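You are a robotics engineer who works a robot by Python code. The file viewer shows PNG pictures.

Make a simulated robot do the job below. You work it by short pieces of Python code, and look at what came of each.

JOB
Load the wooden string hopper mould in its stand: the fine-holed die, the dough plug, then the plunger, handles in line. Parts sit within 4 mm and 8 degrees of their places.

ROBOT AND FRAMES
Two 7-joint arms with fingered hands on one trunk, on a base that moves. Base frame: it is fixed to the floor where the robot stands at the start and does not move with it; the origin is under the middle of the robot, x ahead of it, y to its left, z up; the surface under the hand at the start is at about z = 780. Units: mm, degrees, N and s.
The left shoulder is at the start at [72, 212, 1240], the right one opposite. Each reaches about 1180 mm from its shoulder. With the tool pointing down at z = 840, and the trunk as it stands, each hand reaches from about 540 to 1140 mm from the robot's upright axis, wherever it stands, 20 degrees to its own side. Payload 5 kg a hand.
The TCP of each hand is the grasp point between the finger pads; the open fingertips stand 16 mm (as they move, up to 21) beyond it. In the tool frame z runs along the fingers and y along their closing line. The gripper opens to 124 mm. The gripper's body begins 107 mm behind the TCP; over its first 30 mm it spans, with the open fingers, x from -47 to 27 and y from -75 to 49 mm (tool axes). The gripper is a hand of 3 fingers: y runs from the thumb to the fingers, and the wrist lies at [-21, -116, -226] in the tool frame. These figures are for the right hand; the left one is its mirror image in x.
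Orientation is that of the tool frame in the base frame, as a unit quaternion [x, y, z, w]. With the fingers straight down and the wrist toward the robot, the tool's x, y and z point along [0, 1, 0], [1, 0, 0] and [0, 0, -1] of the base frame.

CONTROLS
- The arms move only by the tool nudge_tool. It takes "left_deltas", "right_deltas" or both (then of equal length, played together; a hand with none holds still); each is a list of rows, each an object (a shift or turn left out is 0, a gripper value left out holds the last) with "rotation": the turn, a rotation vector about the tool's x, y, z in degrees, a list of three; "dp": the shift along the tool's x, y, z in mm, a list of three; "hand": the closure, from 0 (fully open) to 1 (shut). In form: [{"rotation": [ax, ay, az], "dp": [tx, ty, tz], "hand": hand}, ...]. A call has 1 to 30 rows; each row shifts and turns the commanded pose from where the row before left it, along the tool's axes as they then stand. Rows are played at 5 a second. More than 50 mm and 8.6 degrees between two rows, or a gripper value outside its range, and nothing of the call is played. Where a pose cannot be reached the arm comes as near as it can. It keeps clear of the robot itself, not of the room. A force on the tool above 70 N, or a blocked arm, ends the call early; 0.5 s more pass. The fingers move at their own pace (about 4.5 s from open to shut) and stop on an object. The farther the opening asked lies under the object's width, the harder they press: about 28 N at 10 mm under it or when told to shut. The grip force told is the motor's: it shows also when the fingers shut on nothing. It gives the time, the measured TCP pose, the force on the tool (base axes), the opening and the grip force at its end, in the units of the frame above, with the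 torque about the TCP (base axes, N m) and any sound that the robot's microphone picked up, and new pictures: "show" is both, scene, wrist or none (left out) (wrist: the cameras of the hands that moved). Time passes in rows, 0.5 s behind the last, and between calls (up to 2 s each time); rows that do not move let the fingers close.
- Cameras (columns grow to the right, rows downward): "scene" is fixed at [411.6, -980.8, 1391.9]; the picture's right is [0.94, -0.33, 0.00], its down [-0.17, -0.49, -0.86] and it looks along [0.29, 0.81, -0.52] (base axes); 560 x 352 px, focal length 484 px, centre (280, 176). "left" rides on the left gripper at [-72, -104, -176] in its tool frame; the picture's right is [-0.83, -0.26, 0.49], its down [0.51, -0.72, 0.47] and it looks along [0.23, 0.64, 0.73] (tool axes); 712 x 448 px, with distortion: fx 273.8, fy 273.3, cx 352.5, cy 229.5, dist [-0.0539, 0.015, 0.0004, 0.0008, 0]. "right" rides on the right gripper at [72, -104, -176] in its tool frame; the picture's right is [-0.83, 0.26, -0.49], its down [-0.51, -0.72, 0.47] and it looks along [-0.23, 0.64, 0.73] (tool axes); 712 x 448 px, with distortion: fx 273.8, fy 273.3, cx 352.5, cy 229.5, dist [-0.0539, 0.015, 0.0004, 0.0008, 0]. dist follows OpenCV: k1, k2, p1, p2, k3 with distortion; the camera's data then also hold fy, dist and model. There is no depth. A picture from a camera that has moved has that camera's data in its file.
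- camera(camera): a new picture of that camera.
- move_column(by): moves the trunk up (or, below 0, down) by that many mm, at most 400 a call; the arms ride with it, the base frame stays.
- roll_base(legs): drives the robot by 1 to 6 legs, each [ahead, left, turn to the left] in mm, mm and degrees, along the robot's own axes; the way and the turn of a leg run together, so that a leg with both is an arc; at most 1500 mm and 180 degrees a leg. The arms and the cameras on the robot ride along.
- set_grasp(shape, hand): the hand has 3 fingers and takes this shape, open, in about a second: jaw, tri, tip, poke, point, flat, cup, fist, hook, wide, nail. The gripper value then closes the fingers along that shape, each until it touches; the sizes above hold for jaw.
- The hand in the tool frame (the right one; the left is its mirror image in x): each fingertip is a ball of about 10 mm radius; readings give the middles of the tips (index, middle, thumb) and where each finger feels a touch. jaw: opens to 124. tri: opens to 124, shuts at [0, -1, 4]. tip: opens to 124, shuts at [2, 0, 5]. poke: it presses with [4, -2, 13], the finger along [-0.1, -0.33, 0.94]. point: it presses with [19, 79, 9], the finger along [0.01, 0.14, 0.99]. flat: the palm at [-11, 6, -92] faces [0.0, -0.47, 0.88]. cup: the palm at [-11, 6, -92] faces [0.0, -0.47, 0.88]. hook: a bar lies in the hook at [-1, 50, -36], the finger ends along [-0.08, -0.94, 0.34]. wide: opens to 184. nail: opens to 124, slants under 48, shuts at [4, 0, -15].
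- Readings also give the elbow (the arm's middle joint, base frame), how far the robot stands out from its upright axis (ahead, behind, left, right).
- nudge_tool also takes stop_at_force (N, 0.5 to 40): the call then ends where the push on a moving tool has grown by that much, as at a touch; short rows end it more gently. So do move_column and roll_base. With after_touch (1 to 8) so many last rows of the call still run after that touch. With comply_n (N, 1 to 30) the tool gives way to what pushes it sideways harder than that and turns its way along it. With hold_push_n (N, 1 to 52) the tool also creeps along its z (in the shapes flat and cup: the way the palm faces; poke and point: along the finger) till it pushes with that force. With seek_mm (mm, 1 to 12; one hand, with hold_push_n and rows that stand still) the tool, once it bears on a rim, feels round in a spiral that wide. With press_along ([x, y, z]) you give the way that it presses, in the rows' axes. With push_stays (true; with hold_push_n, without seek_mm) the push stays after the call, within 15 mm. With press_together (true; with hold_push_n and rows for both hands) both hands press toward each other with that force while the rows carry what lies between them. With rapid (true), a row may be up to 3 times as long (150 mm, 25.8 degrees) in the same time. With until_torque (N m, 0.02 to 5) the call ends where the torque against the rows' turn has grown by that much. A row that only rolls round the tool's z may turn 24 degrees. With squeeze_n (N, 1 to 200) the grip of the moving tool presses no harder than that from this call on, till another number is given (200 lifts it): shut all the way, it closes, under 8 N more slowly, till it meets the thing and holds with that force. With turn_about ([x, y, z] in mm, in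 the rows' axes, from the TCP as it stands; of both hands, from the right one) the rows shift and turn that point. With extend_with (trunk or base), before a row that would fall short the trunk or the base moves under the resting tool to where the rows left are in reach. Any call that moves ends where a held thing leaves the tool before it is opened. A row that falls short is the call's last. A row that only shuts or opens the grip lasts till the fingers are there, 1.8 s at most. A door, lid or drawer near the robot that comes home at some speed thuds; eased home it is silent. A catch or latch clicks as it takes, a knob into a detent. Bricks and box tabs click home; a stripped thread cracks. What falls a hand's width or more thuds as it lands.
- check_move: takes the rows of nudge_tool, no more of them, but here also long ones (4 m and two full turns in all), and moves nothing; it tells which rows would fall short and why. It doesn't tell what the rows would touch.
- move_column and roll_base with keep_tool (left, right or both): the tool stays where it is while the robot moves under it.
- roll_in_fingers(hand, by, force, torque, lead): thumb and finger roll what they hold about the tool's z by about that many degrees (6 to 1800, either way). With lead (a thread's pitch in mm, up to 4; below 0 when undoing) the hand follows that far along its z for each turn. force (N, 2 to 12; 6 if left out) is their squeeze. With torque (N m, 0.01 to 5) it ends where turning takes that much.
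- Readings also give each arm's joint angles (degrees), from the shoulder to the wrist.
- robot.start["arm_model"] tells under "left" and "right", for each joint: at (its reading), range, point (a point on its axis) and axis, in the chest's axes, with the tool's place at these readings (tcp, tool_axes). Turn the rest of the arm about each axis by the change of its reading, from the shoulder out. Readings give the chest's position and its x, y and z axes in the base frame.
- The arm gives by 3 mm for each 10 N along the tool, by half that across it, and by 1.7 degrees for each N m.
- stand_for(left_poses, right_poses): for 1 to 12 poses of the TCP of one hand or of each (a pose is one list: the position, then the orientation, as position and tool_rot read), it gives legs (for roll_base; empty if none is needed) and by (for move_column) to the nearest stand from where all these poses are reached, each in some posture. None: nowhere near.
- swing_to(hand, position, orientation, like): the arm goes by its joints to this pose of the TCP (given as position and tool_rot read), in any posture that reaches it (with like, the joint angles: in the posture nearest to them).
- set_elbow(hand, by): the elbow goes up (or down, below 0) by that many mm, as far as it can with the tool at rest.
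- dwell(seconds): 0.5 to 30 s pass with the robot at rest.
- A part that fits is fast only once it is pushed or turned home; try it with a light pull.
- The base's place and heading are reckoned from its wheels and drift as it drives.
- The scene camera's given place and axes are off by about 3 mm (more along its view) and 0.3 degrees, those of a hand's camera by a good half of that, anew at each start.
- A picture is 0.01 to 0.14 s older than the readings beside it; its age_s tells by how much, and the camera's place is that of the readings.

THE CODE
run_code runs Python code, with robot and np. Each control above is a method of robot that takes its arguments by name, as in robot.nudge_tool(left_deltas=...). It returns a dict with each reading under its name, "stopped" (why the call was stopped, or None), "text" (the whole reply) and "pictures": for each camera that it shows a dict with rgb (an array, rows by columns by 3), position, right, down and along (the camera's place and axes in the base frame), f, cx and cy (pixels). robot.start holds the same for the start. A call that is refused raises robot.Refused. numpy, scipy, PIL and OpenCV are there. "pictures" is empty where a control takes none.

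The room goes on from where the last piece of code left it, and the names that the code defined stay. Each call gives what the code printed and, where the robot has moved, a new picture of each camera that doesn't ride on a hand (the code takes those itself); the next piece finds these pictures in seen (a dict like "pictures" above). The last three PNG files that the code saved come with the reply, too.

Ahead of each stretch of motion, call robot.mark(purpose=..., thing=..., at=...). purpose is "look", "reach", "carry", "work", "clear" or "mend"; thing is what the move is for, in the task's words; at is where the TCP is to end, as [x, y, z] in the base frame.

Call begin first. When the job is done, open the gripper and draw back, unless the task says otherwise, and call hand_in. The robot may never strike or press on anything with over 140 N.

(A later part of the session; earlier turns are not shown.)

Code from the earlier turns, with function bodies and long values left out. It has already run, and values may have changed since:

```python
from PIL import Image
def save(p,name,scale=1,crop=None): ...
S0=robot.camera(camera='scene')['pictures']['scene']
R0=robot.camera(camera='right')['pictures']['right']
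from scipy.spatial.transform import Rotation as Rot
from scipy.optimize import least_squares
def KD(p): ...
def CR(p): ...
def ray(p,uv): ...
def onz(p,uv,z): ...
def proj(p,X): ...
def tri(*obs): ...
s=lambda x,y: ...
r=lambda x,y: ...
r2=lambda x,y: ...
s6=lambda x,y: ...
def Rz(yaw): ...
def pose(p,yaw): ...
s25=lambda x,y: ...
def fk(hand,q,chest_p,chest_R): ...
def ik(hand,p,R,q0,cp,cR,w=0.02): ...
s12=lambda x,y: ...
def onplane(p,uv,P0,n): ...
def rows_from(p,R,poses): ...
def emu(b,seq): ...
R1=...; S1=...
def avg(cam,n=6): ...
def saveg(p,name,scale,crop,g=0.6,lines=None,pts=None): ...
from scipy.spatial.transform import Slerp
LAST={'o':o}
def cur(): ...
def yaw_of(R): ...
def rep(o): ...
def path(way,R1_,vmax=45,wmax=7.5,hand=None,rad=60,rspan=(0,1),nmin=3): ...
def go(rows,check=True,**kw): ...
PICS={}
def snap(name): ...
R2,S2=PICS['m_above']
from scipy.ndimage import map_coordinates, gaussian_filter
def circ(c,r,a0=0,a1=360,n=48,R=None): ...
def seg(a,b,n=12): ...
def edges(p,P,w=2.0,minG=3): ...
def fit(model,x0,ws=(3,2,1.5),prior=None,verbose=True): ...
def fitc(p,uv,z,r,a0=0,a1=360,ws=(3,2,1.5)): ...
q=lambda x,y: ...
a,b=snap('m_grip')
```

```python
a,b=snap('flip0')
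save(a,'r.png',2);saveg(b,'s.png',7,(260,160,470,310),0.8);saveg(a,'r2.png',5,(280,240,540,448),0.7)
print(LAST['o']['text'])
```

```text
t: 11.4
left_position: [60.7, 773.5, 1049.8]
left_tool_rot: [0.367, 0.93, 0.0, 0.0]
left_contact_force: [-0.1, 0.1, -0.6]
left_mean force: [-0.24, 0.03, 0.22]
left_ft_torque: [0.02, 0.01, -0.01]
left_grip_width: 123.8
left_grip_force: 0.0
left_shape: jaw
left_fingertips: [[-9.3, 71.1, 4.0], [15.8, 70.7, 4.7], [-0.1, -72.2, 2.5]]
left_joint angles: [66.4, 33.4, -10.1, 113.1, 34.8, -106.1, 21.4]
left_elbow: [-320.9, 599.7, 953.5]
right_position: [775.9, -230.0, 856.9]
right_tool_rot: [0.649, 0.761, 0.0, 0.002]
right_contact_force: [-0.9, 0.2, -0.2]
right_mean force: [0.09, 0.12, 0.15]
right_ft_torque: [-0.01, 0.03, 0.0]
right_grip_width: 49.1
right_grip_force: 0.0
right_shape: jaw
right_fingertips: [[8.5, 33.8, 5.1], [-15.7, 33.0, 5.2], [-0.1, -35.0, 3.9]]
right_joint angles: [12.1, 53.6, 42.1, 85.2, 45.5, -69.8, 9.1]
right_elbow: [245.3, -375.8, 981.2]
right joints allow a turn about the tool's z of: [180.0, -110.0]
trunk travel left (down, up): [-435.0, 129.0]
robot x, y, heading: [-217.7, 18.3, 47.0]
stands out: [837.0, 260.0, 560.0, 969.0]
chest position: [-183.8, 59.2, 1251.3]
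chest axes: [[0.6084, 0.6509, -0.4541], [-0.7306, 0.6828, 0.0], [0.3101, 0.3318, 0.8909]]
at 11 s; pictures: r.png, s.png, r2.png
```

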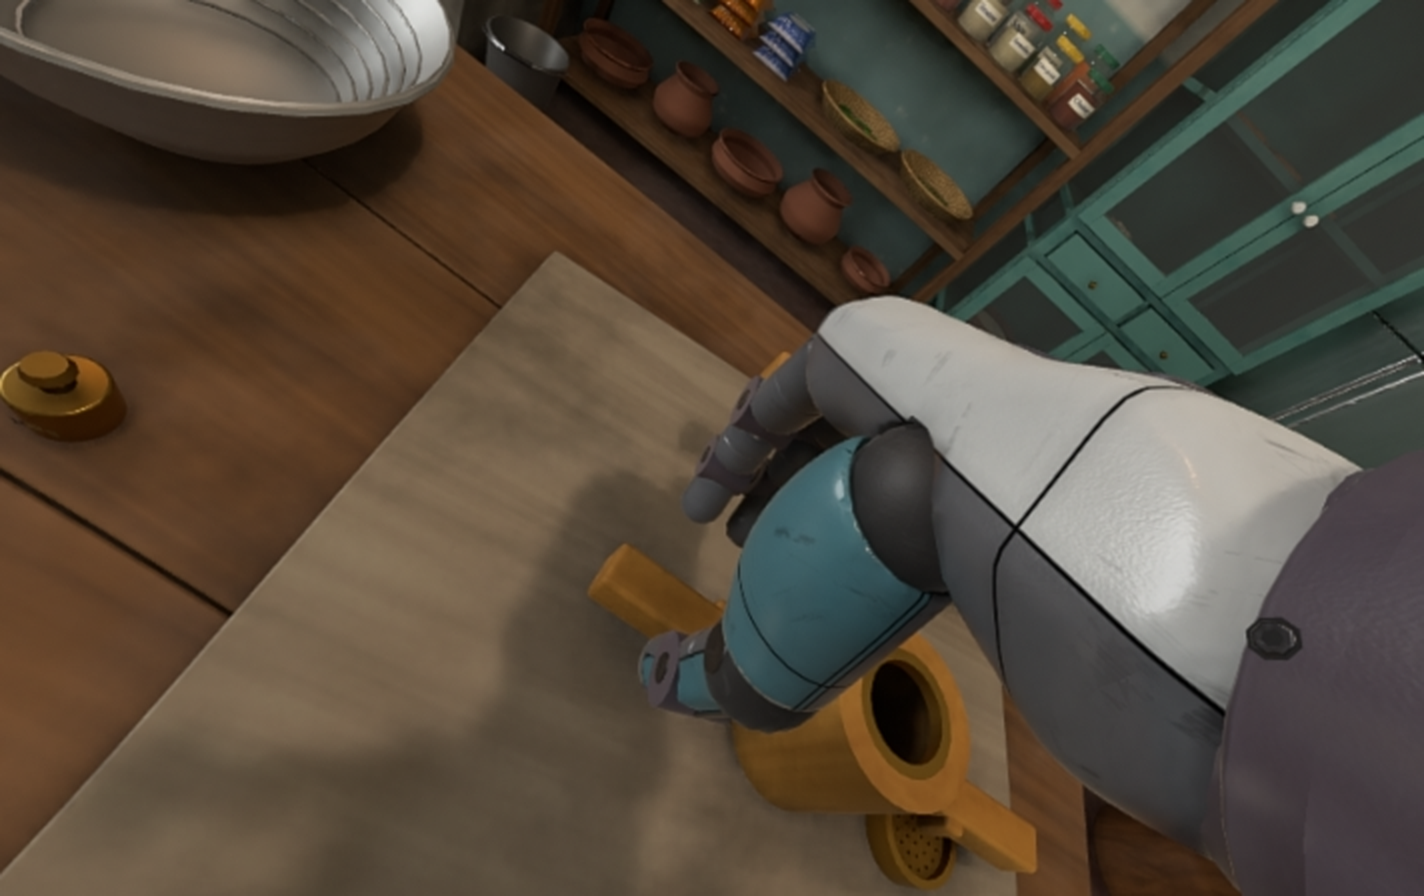

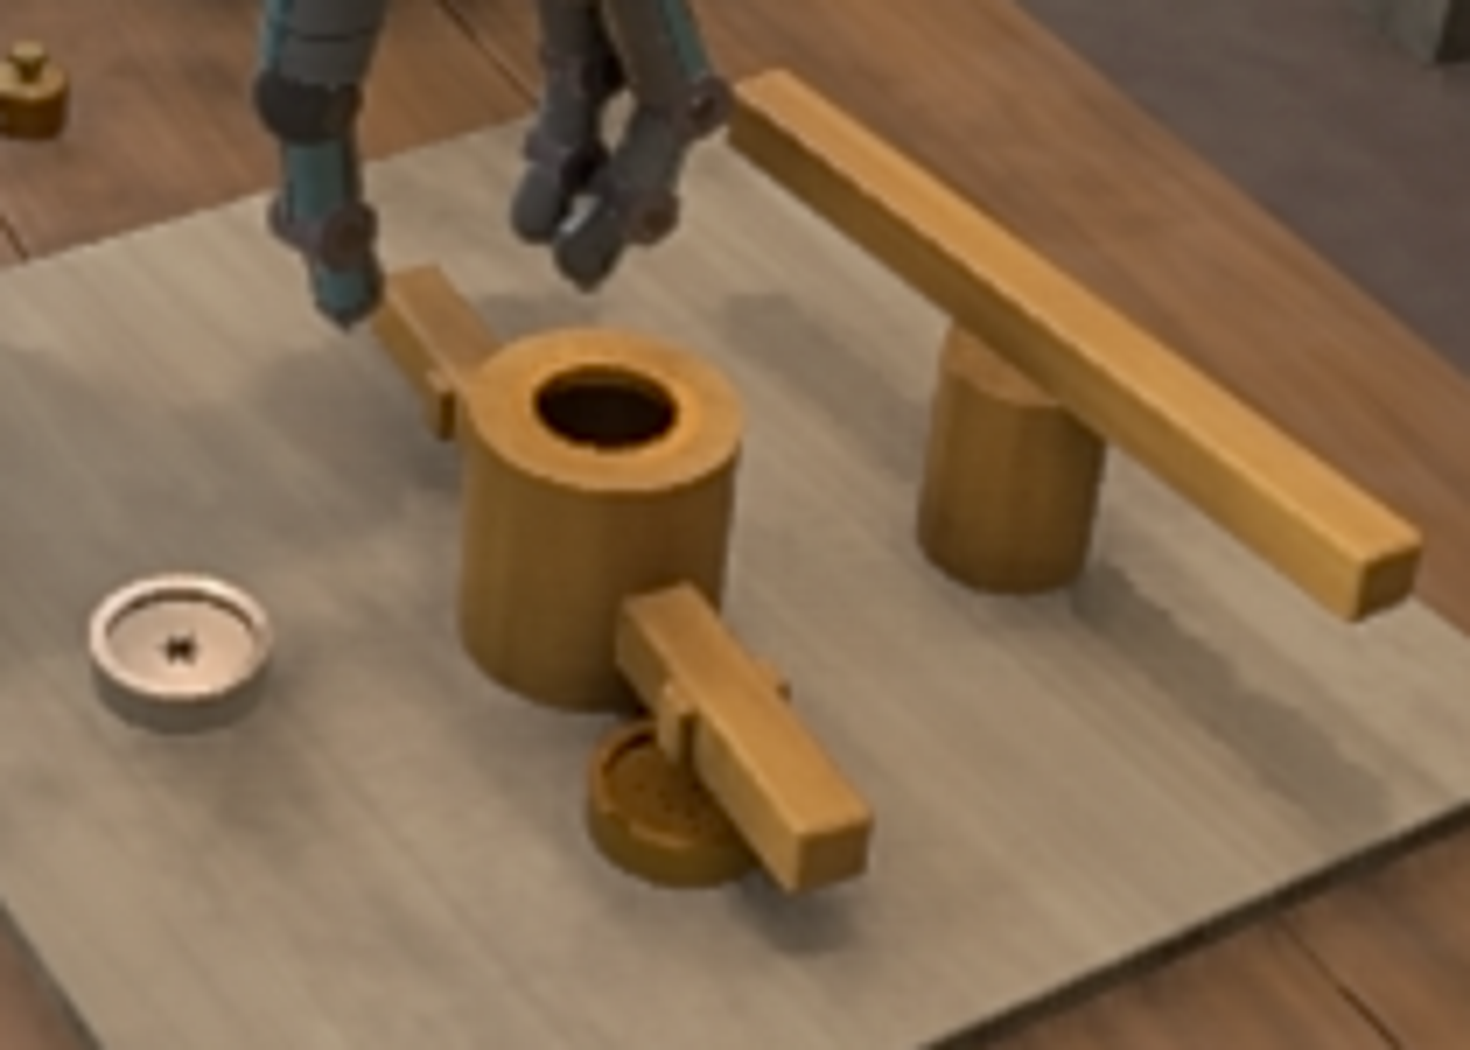

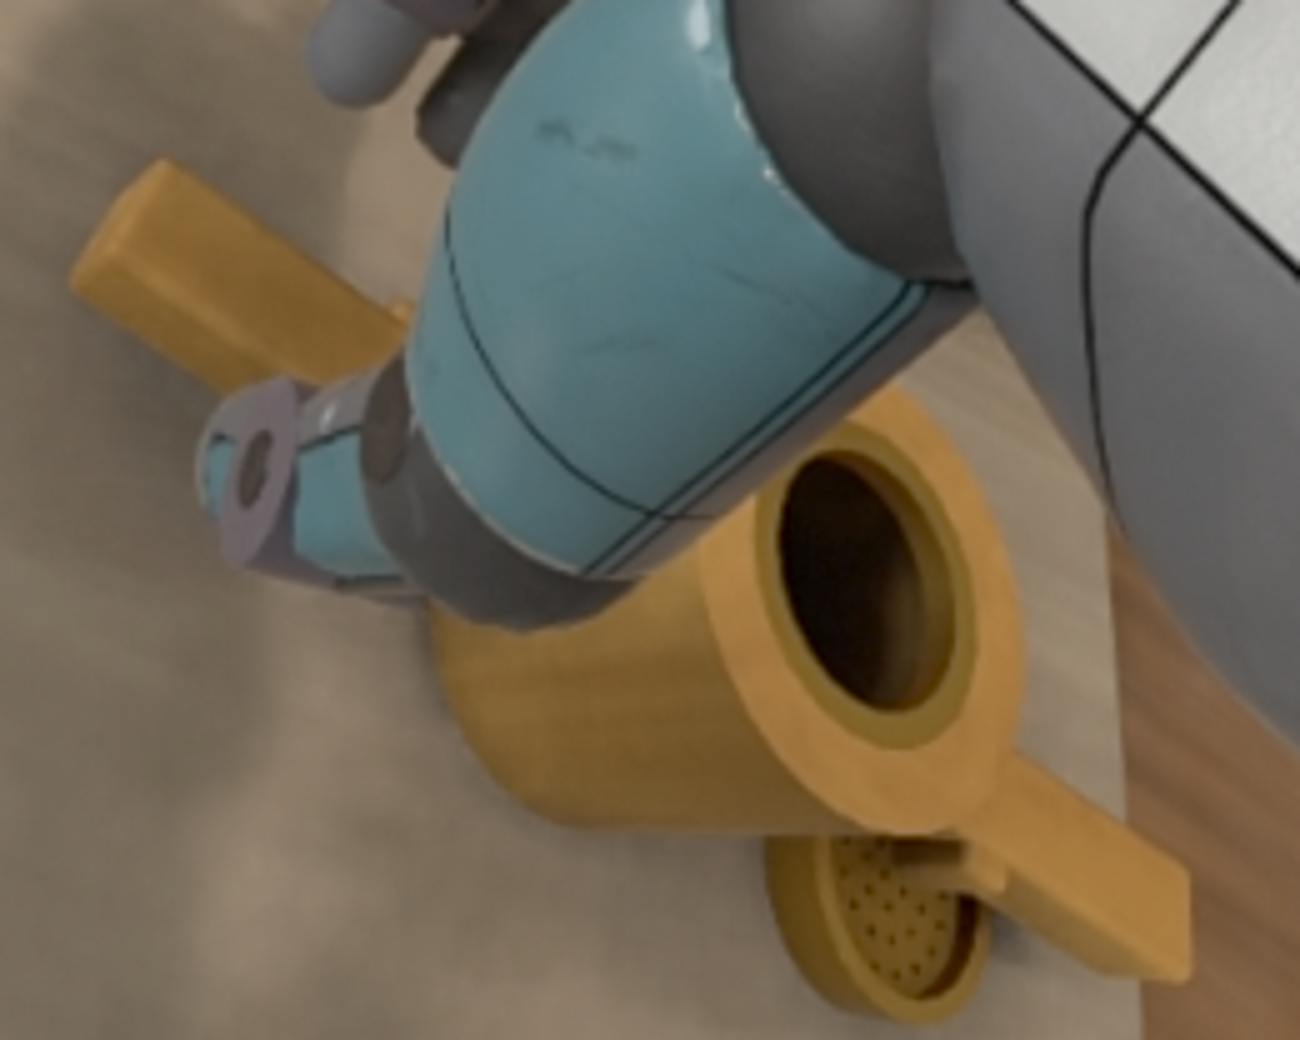

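```python
R3,S3=PICS['flip0']
q=lambda x,y:(280+x/5,240+y/5)
c1=fitc(R3,q(866,580),869,19)
c2=fitc(R3,(c1[0],c1[1],869),869,36,-170,-10,ws=(2,1.5))
fitc(S3,(260+605/7,160+407/7),869,19,ws=(1.5,1))
for nm,uv in [('far end b',(165,157)),('far end a',(112,243)),('near end b',(1190,875)),('near end a',(1190,982))]:
    print(nm,onz(R3,q(*uv),830))
q7=lambda x,y:(260+x/7,160+y/7)
for nm,uv in [('far end b',(437,263)),('near end b',(872,812)),('near end a',(797,836))]:
    print(nm,onz(S3,q7(*uv),830))
d=np.abs(S3['rgb'].astype(int)-S1['rgb']).sum(2).clip(0,255).astype(np.uint8)
Image.fromarray(d).resize((1120,704)).save('d.png')
def curh(h):
    o=LAST['o'];return np.array(o[h+'_position'],float),Rot.from_quat(o[h+'_tool_rot']).as_matrix()
def HO(yaw,pitch=0,roll=90):
    # right tool: turned about its closing line so that z points to the left
    RR=Rz(yaw)@Rot.from_euler('x',0,degrees=True).as_matrix()@Rot.from_euler('y',roll,degrees=True).as_matrix()@Rot.from_euler('z',pitch,degrees=True).as_matrix()
    return RR,RR@np.diag([-1,1,-1.])
print(HO(30)[0])
for H,yw in [((430,130,1030),25),((450,150,1050),30),((420,200,1050),35),((480,200,1060),30),((400,100,1030),20)]:
    RR,RL=HO(yw);H=np.array(H,float);z=RR[:,2]
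    pl,Rl=curh('left')
    rr=rows_from(*cur(),[((775,-330,1000),Rz(9),0.45),(H,RR),(H,RR),(H,RR),(H-z*100,RR),((700,-300,1000),Rz(9)),((700,-300,1000),Rz(9))])
    ll=rows_from(pl,Rl,[(pl,Rl,0.2),(pl,Rl),(H+z*150,RL),(H+z*51,RL),(H+z*51,RL),((402,434,1020),Rz(3)),((402,434,880),Rz(3))])
    print(H,yw,robot.check_move(right_deltas=rr,left_deltas=ll)['text'].split('fingertips')[0])
```

```text
fit [770.84, -325.46, 19.31] med px 0.09 n 48
   fit [770.88, -325.27, 35.51] med px 0.12 n 45
   fit [765.12, -345.66, 18.82] med px 0.05 n 48
far end b [ 779.  -200.6  830. ]
far end a [ 760.6 -201.1  830. ]
near end b [ 786.1 -455.4  830. ]
near end a [ 766.7 -455.3  830. ]
far end b [ 776.3 -215.6  830. ]
near end b [ 778.8 -467.4  830. ]
near end a [ 757.9 -468.6  830. ]
[[-0.   0.9 -0.5]
 [ 0.   0.5  0.9]
 [ 1.   0.  -0. ]]
[ 430.  130. 1030.] 25 every row is in reach
left 
[ 450.  150. 1050.] 30 every row is in reach
left 
[ 420.  200. 1050.] 35 every row is in reach
left 
[ 480.  200. 1060.] 30 every row is in reach
left 
[ 400.  100. 1030.] 20 every row is in reach
left
at 11 s; pictures: scene, d.png
```

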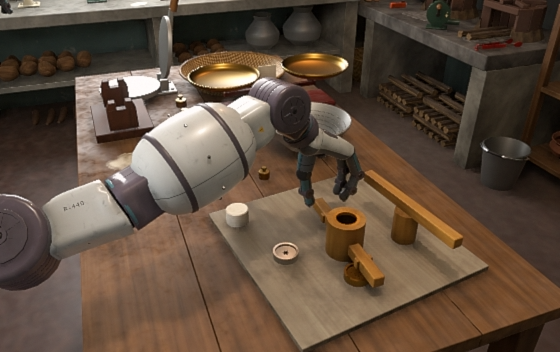

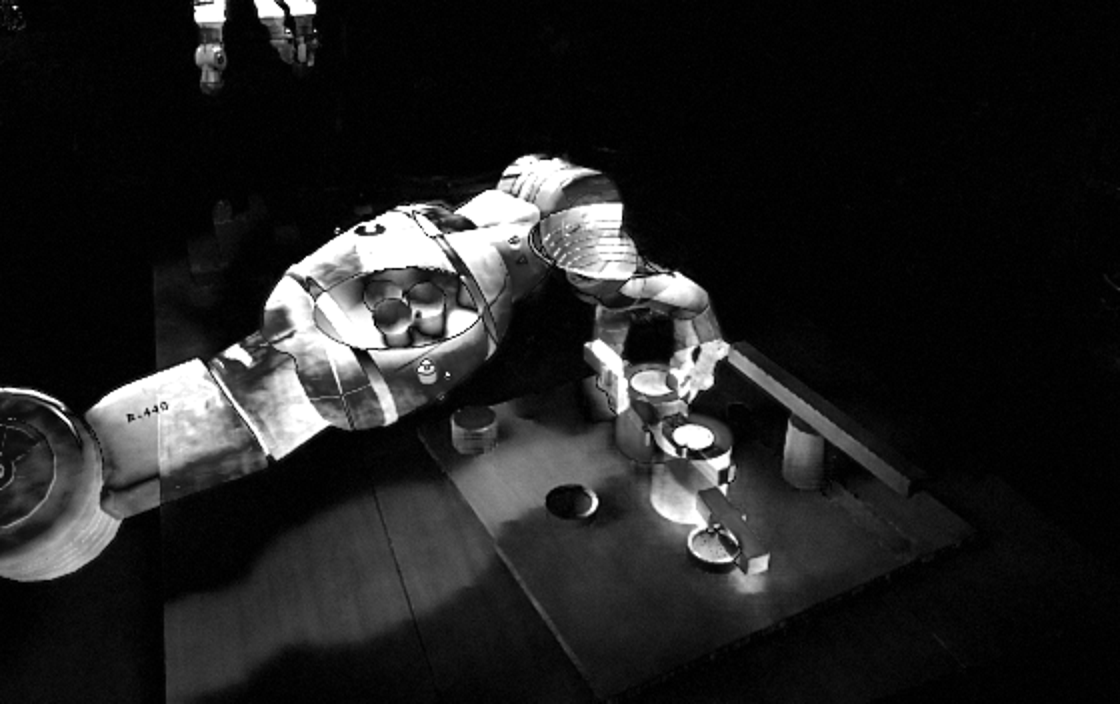

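```python
def adj(p,dm,odo=None):
    """picture with mount correction dm (shift in camera axes, rotvec deg) and optional old->new frame drift"""
    if 'sm' not in p: p['sm']=gaussian_filter(p['rgb'].astype(float),(0.5,0.5,0))
    C=CR(p);pos=np.array(p['position'])+C@np.array(dm[:3]);C=C@Rot.from_rotvec(dm[3:6],degrees=True).as_matrix()
    if odo is not None:
        Q=Rot.from_euler('z',odo[2],degrees=True).as_matrix();pos=Q@pos+[odo[0],odo[1],0];C=Q@C
    n=dict(p);n.update(position=pos,right=C[:,0],down=C[:,1],along=C[:,2]);return n
def frame(x,y,yaw):
    Q=Rot.from_euler('z',yaw,degrees=True).as_matrix()
    return lambda a,b,z:Q@np.array([a,b,z],float)+[x,y,0]
class PS:
    def __init__(s,**kw):
        s.k=list(kw);s.n=[len(np.atleast_1d(v)) for v in kw.values()];s.x=np.concatenate([np.atleast_1d(v) for v in kw.values()]).astype(float)
    def __call__(s,x):
        d={};i=0
        for k,n in zip(s.k,s.n): d[k]=x[i:i+n] if n>1 else x[i];i+=n
        return d
# rough start from hand-picked points
q1=lambda x,y:(115+x/7,130+y/7)
obs=[[('S',s(683,118)),('R0',r2(434,264)),('R1',r2(968,743)),('R2',r2(522,339)),('R3',r2(557,251))],
     [('S',s(77,297)),('R0',r2(191,595))],
     [('S',s12(195,855)),('R1',q1(283,1135))],[('S',s12(890,740)),('R1',q1(997,942))],[('S',s12(128,492)),('R1',q1(86,274))],[('S',s12(745,400)),('R1',q1(748,242))],
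     [('S',s12(437,548)),('R1',q1(630,890))],[('S',s12(555,528)),('R1',q1(745,866))],[('S',s12(362,282)),('R1',q1(424,209))],[('S',s12(468,268)),('R1',q1(533,205))],
     [('S',proj(S0,(769.15,-250.74,869))[0]),('R0',proj(R0,(772.85,-250.37,869))[0]),('R2',proj(R2,(775.59,-233.34,869))[0])],
     [('S',proj(S0,(765.12,-345.66,869))[0]),('R3',proj(R3,(770.84,-325.46,869))[0])],
     [('S',s(670,528)),('R0',r(962,776)),('R2',(370+468/14,360+735/14))]]
RAW={'S':S1,'R0':R0,'R1':R1,'R2':R2,'R3':R3}
def cams(d): return {k:adj(p,d['ds'] if k[0]=='S' else d['dr'],d['odo'] if k in('S','S3','R0') else None) for k,p in RAW.items()}
ps=PS(ds=np.zeros(6),dr=np.zeros(6),odo=[0,0,1],P=np.concatenate([tri(*[(RAW[k],uv) for k,uv in o_])[0] for o_ in obs]))
def pri(d,k=0.3): return np.r_[d['ds']/[3,3,5,.3,.3,.3],d['dr']/[1.7,1.7,2.5,.2,.2,.2]]*k
def f(x):
    d=ps(x);C=cams(d);P=d['P'].reshape(-1,3)
    return np.r_[np.concatenate([proj(C[k],X)[0]-uv for X,o_ in zip(P,obs) for k,uv in o_]),pri(d)]
o_=least_squares(f,ps.x,loss='soft_l1',f_scale=0.5);B=ps(o_.x)
np.set_printoptions(precision=2)
print({k:v for k,v in B.items() if k!='P'});print(B['P'].reshape(-1,3));print(o_.fun)
C=cams(B)
```

```text
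{'ds': array([ 1.17, -0.26, -3.81, -0.01,  0.07,  0.21]), 'dr': array([ 0.03, -0.39,  1.82,  0.02, -0.21, -0.05]), 'odo': array([-1.51,  0.49,  1.1 ])}
[[ 944.23  -61.28  789.59]
 [ 551.18 -130.07  791.29]
 [ 328.35  312.86  803.77]
 [ 485.8   324.19  803.79]
 [ 313.77  541.32  803.43]
 [ 471.43  552.44  804.17]
 [ 394.82  331.2   863.25]
 [ 418.47  332.3   863.66]
 [ 382.35  513.61  862.66]
 [ 406.64  516.48  861.66]
 [ 777.13 -232.93  866.24]
 [ 774.24 -327.33  864.73]
 [ 763.59 -406.    804.56]]
[-0.02  0.06 -0.08  0.11  0.01 -0.14 -0.3   0.18  0.39 -0.16 -0.24  0.05
  0.06 -0.11 -0.12  0.03  0.06 -0.02  0.09 -0.05 -0.06  0.03 -0.1   0.03
  0.05 -0.01  0.05 -0.03 -0.03  0.01  0.81 -0.19 -0.24  0.08 -0.15  0.07
  0.08 -0.03  0.17 -0.07 -0.09  0.03 -0.36  0.15  0.17 -0.06  0.35 -0.08
 -0.27 -0.01  0.03  0.11 -0.2   0.16  0.06 -0.08  0.09 -0.12  0.21  0.1
 -0.16  0.02  0.12 -0.03 -0.23 -0.01  0.07  0.21  0.   -0.07  0.22  0.03
 -0.32 -0.08]
at 11 s; pictures: none, as the robot has not moved
```

```python
robot.mark(purpose='mend',thing='string hopper mould (now upside down)',at=[773,-325,853])
p0,R0_=cur();p1=np.array([773.3,-324.8,853]);sl=Slerp([0,1],Rot.from_matrix([R0_,Rz(1.8)]))
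us=[.01,.03,.06,.1,.15,.21,.29,.4,.55,.72,.87,.97,1]
go(rows_from(p0,R0_,[(p0+(p1-p0)*u,sl(u).as_matrix(),0.25) for u in us]))
a,b=snap('m_pre2');save(a,'r.png',3,(100,150,460,448));save(b,'s.png',6,(270,130,440,300))
```

```text
t 14.3 stopped: None | p [ 773.5 -325.8  853.4] yaw 1.62 zaxis(deg) [-0.08, 0.08] F [0.5, -0.1, -0.5] T [0.0, 0.02, -0.01] w 92.8 gf 0.2
   tips [[8.1, 56.3, 5.4], [-15.7, 56.8, 5.2], [-0.1, -56.7, 3.9]] q [8.2, 52.4, 50.5, 80.9, 44.4, -69.5, 7.6] elbow [229.5, -391.4, 978.7] chest [-183.8, 59.2, 1251.3]
   >> right joints allow a turn about the tool's z of: [100.0, -90.0]
at 14 s; pictures: scene, r.png, s.png
```

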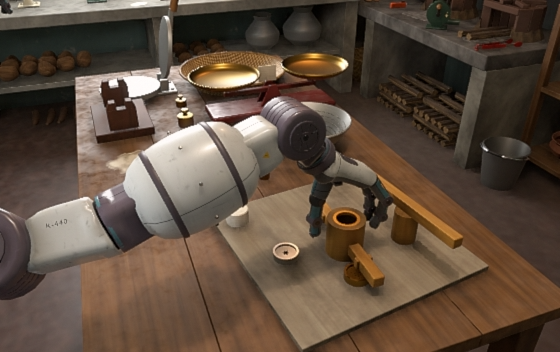

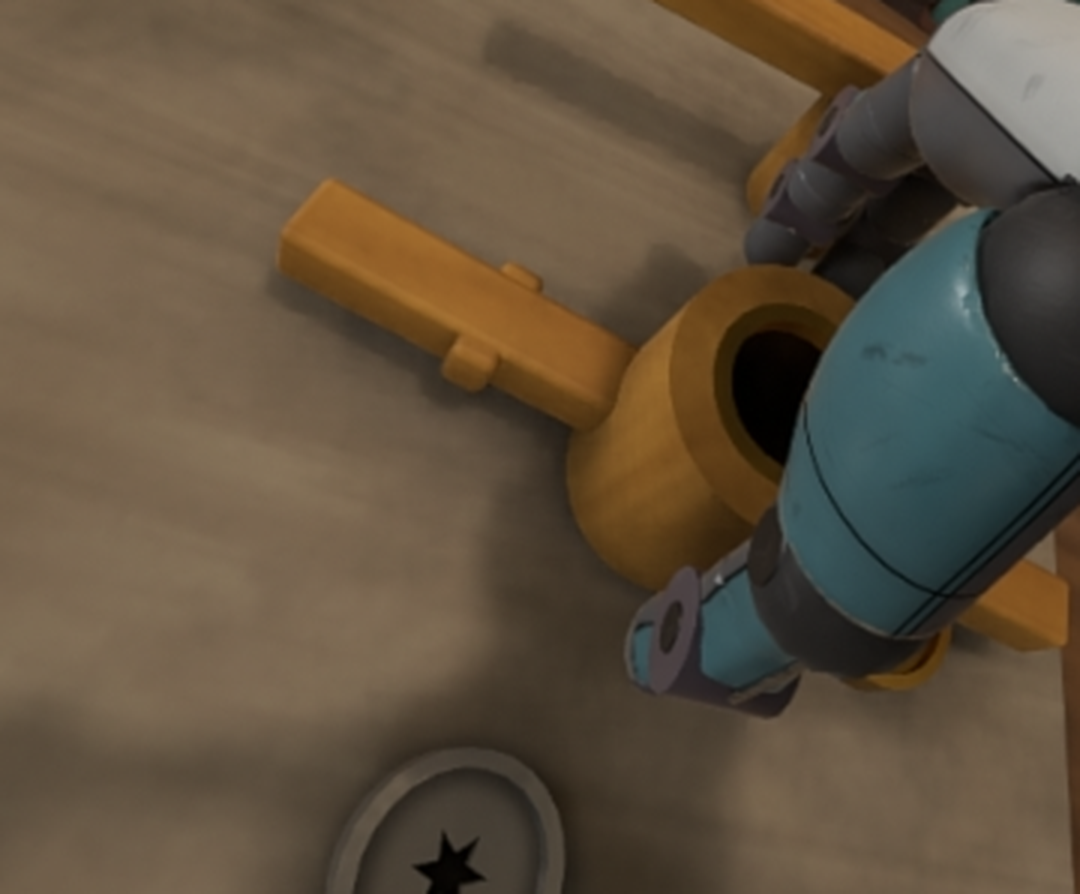

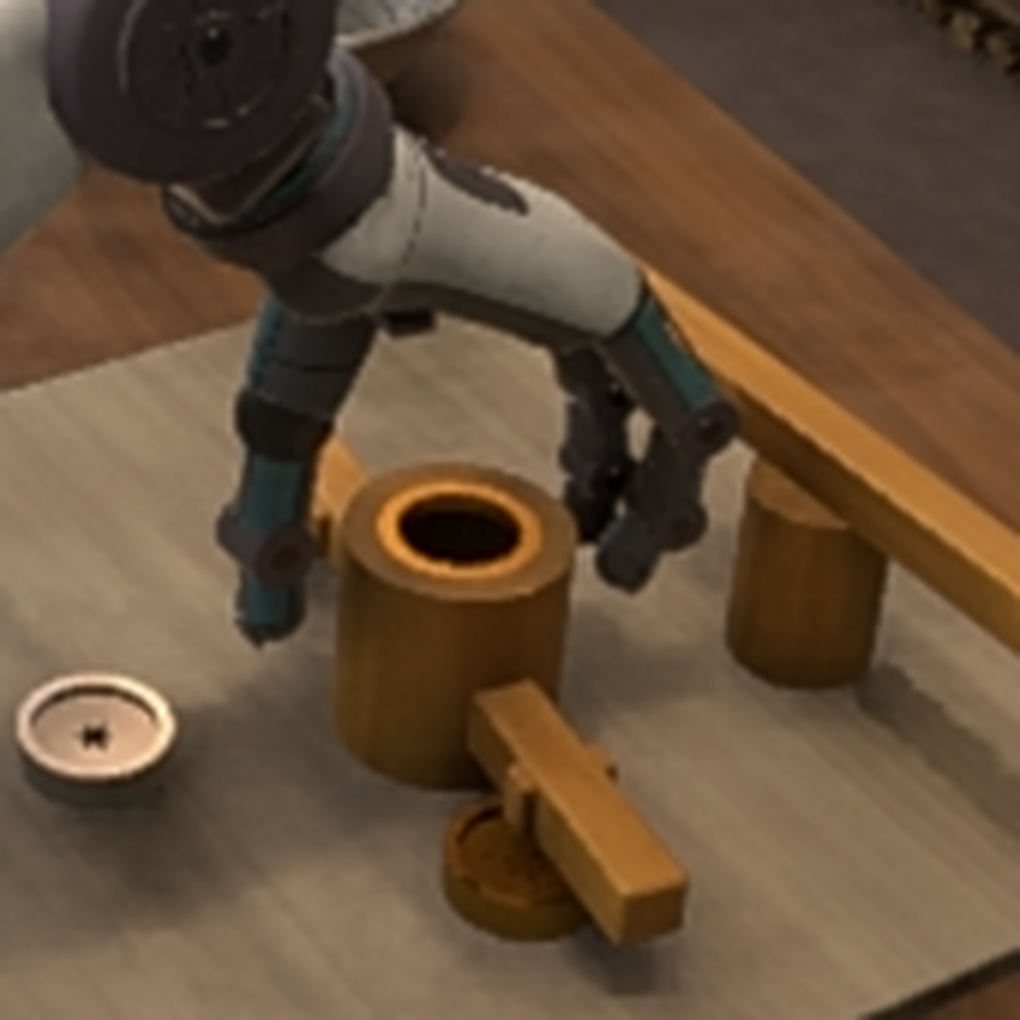

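```python
o=go([{'hand':0.6}],check=False,squeeze_n=26)
a,b=snap('m_grip2');save(a,'r.png',3,(100,150,460,448));save(b,'s.png',6,(270,130,440,300))
```

```text
t 15.7 stopped: None | p [ 773.5 -325.7  852.9] yaw 1.62 zaxis(deg) [-0.16, -0.0] F [-0.7, 0.2, 0.2] T [-0.02, -0.01, 0.02] w 62.1 gf 25.6
   tips [[8.1, 40.4, 4.1], [-16.1, 41.1, 3.1], [0.2, -41.7, 3.1]] q [8.2, 52.4, 50.5, 80.9, 44.3, -69.5, 7.6] elbow [229.5, -391.4, 978.7] chest [-183.7, 59.2, 1251.3]
   >> left_mean force: [0.14, 0.04, 0.06]
   >> right_mean force: [0.04, -0.06, -0.07]
   >> right_touch: [[7.0, 33.8, 4.5], [-15.0, 34.2, 4.5], [-1.3, -35.3, 3.3]]
   >> right joints allow a turn about the tool's z of: [100.0, -90.0]
at 16 s; pictures: scene, r.png, s.png
```

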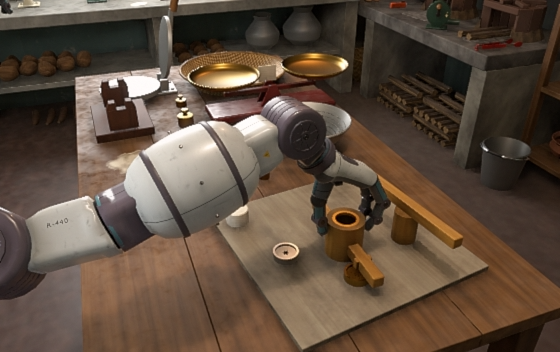

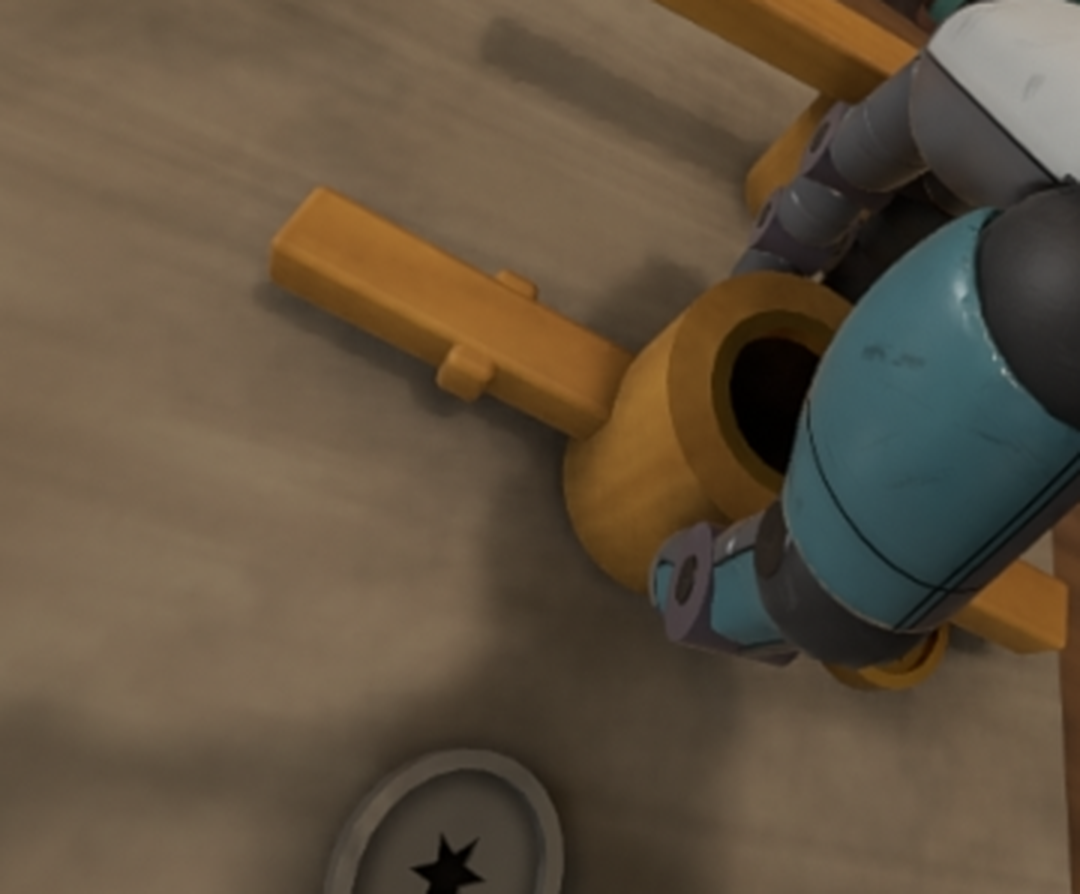

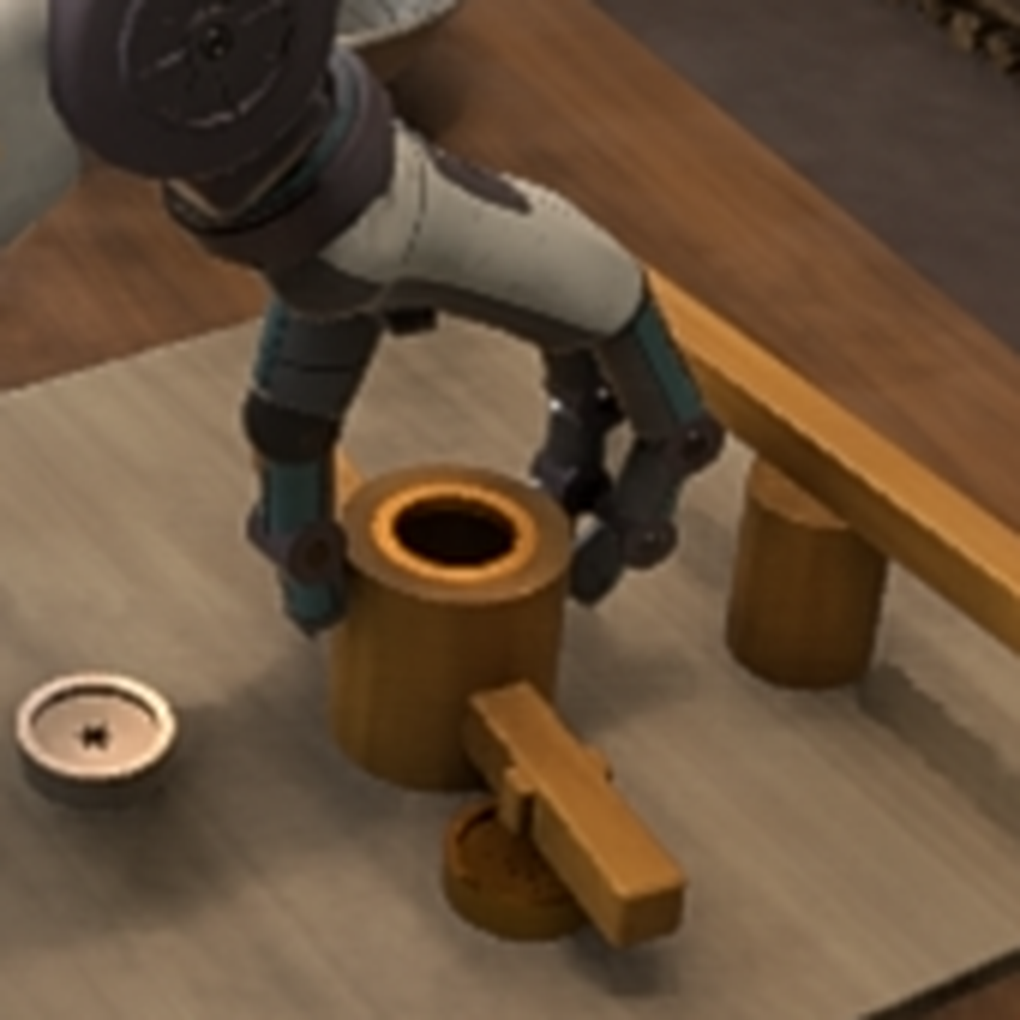

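```python
def poly(p0,way,rad):
    W=[p0]+[np.array(w,float) for w in way];pts=[W[0]]
    for i in range(1,len(W)-1):
        a,b,c=W[i-1],W[i],W[i+1]
        ra=min(rad,np.linalg.norm(a-b)*0.5);rc=min(rad,np.linalg.norm(c-b)*0.5)
        A=b+(a-b)/np.linalg.norm(a-b)*ra;C_=b+(c-b)/np.linalg.norm(c-b)*rc
        for t in np.linspace(0,1,12): pts.append((1-t)**2*A+2*t*(1-t)*b+t*t*C_)
    pts.append(W[-1]);pts=np.array(pts)
    return pts,np.r_[0,np.cumsum(np.linalg.norm(np.diff(pts,axis=0),axis=1)+1e-9)]
def pathh(h,way,R1_,vmax=45,wmax=7.5,hand=None,rad=60,rspan=(0,1),nmin=3,ease=2.7):
    p0,R0_=curh(h);pts,sL=poly(p0,way,rad)
    ang=np.degrees(Rot.from_matrix(R0_.T@R1_).magnitude());sl=Slerp([0,1],Rot.from_matrix([R0_,R1_]))
    for n in range(nmin,80):
        v=np.minimum(1,np.minimum(np.arange(n)+0.7,n-np.arange(n)-0.3)/ease);u=np.cumsum(v)/v.sum()
        ur=np.clip((u-rspan[0])/(rspan[1]-rspan[0]),0,1)
        if (v.max()/v.sum())*sL[-1]<=vmax and np.diff(np.r_[0,ur]).max()*ang<=wmax: break
    return rows_from(p0,R0_,[(np.array([np.interp(a*sL[-1],sL,pts[:,k]) for k in range(3)]),sl(min(b,1)).as_matrix(),hand) for a,b in zip(u,ur)])
def reph(o,hands):
    LAST['o']=o;print('t',o['t'],'stopped:',o['stopped'],'chest',o['chest position'])
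    for h in hands:
        p,R=curh(h)
        print(' ',h,'p',p,'yaw %.2f'%yaw_of(R),'z',np.round(R[:,2],3).tolist(),'F',o[h+'_contact_force'],'T',o[h+'_ft_torque'],'w',o[h+'_grip_width'],'gf',o[h+'_grip_force'])
        print('     tips',o[h+'_fingertips'],'q',o[h+'_joint angles'],'elbow',o[h+'_elbow'])
    known=set(robot.start.keys())
    for l in o['text'].split('\n'):
        if l.split(':')[0] not in known and 'joints allow' not in l: print('   >>',l)
def mv(right=None,left=None,check=True,**kw):
    a={}
    if right: a['right_deltas']=right
    if left: a['left_deltas']=left
    if check:
        t=robot.check_move(**a)['text']
        if not t.startswith('every'): print('NOT PLAYED',t);return None
    o=robot.nudge_tool(**a,**kw);reph(o,[k.split('_')[0] for k in a]);return o
def snaph(name,cams_=('right','left','scene')):
    d={}
    for c in cams_:
        d[c]=avg(c,4)
        if c!='scene': d[c]['tcp']=curh(c)
    d['o']=LAST['o'];PICS[name]=d;return d
H=np.array([430,130,1050.]);RR,RL=HO(25);z=RR[:,2]
p0,_=cur()
rr=pathh('right',[p0+[0,0,150],H],RR,vmax=36,wmax=6.5,rad=90,rspan=(0.17,1),ease=3.7)
ll=pathh('left',[H+z*150],RL,hand=0.15,nmin=len(rr),ease=3.7)
print(len(rr),len(ll))
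robot.mark(purpose='mend',thing='string hopper mould (turn it upright, hand to hand)',at=H.tolist())
mv(rr,ll)
d=snaph('ho1');save(d['right'],'r.png',2);save(d['left'],'l.png',2);save(d['scene'],'s.png',2.5)
```

```text
23 23
t 20.8 stopped: None chest [-182.9, 59.1, 1249.8]
  right p [ 428.6  128.3 1049. ] yaw 25.41 z [-0.429, 0.903, -0.003] F [0.1, -1.1, -1.2] T [-0.05, -0.03, 0.03] w 59.9 gf 26.1
     tips [[8.1, 40.4, 4.1], [-15.6, 40.9, 5.2], [0.6, -42.8, 3.4]] q [20.6, 12.4, 47.7, 125.3, 92.8, -73.1, 40.5] elbow [59.5, -178.5, 777.9]
  left p [ 366.7  267.5 1050.2] yaw 24.89 z [0.421, -0.907, -0.0] F [-0.2, -0.1, -1.2] T [0.01, -0.03, -0.01] w 105.7 gf 0.1
     tips [[-7.4, 61.3, 5.3], [14.9, 63.4, 4.4], [0.3, -63.6, 3.6]] q [53.4, 13.0, -41.6, 112.2, 69.5, -37.5, 58.0] elbow [-227.2, 442.4, 831.1]
   >> right_touch: [[7.1, 34.2, 5.4], [-14.3, 34.1, 5.0], [-1.2, -35.8, 3.7]]
at 21 s; pictures: scene, r.png, l.png, s.png
```

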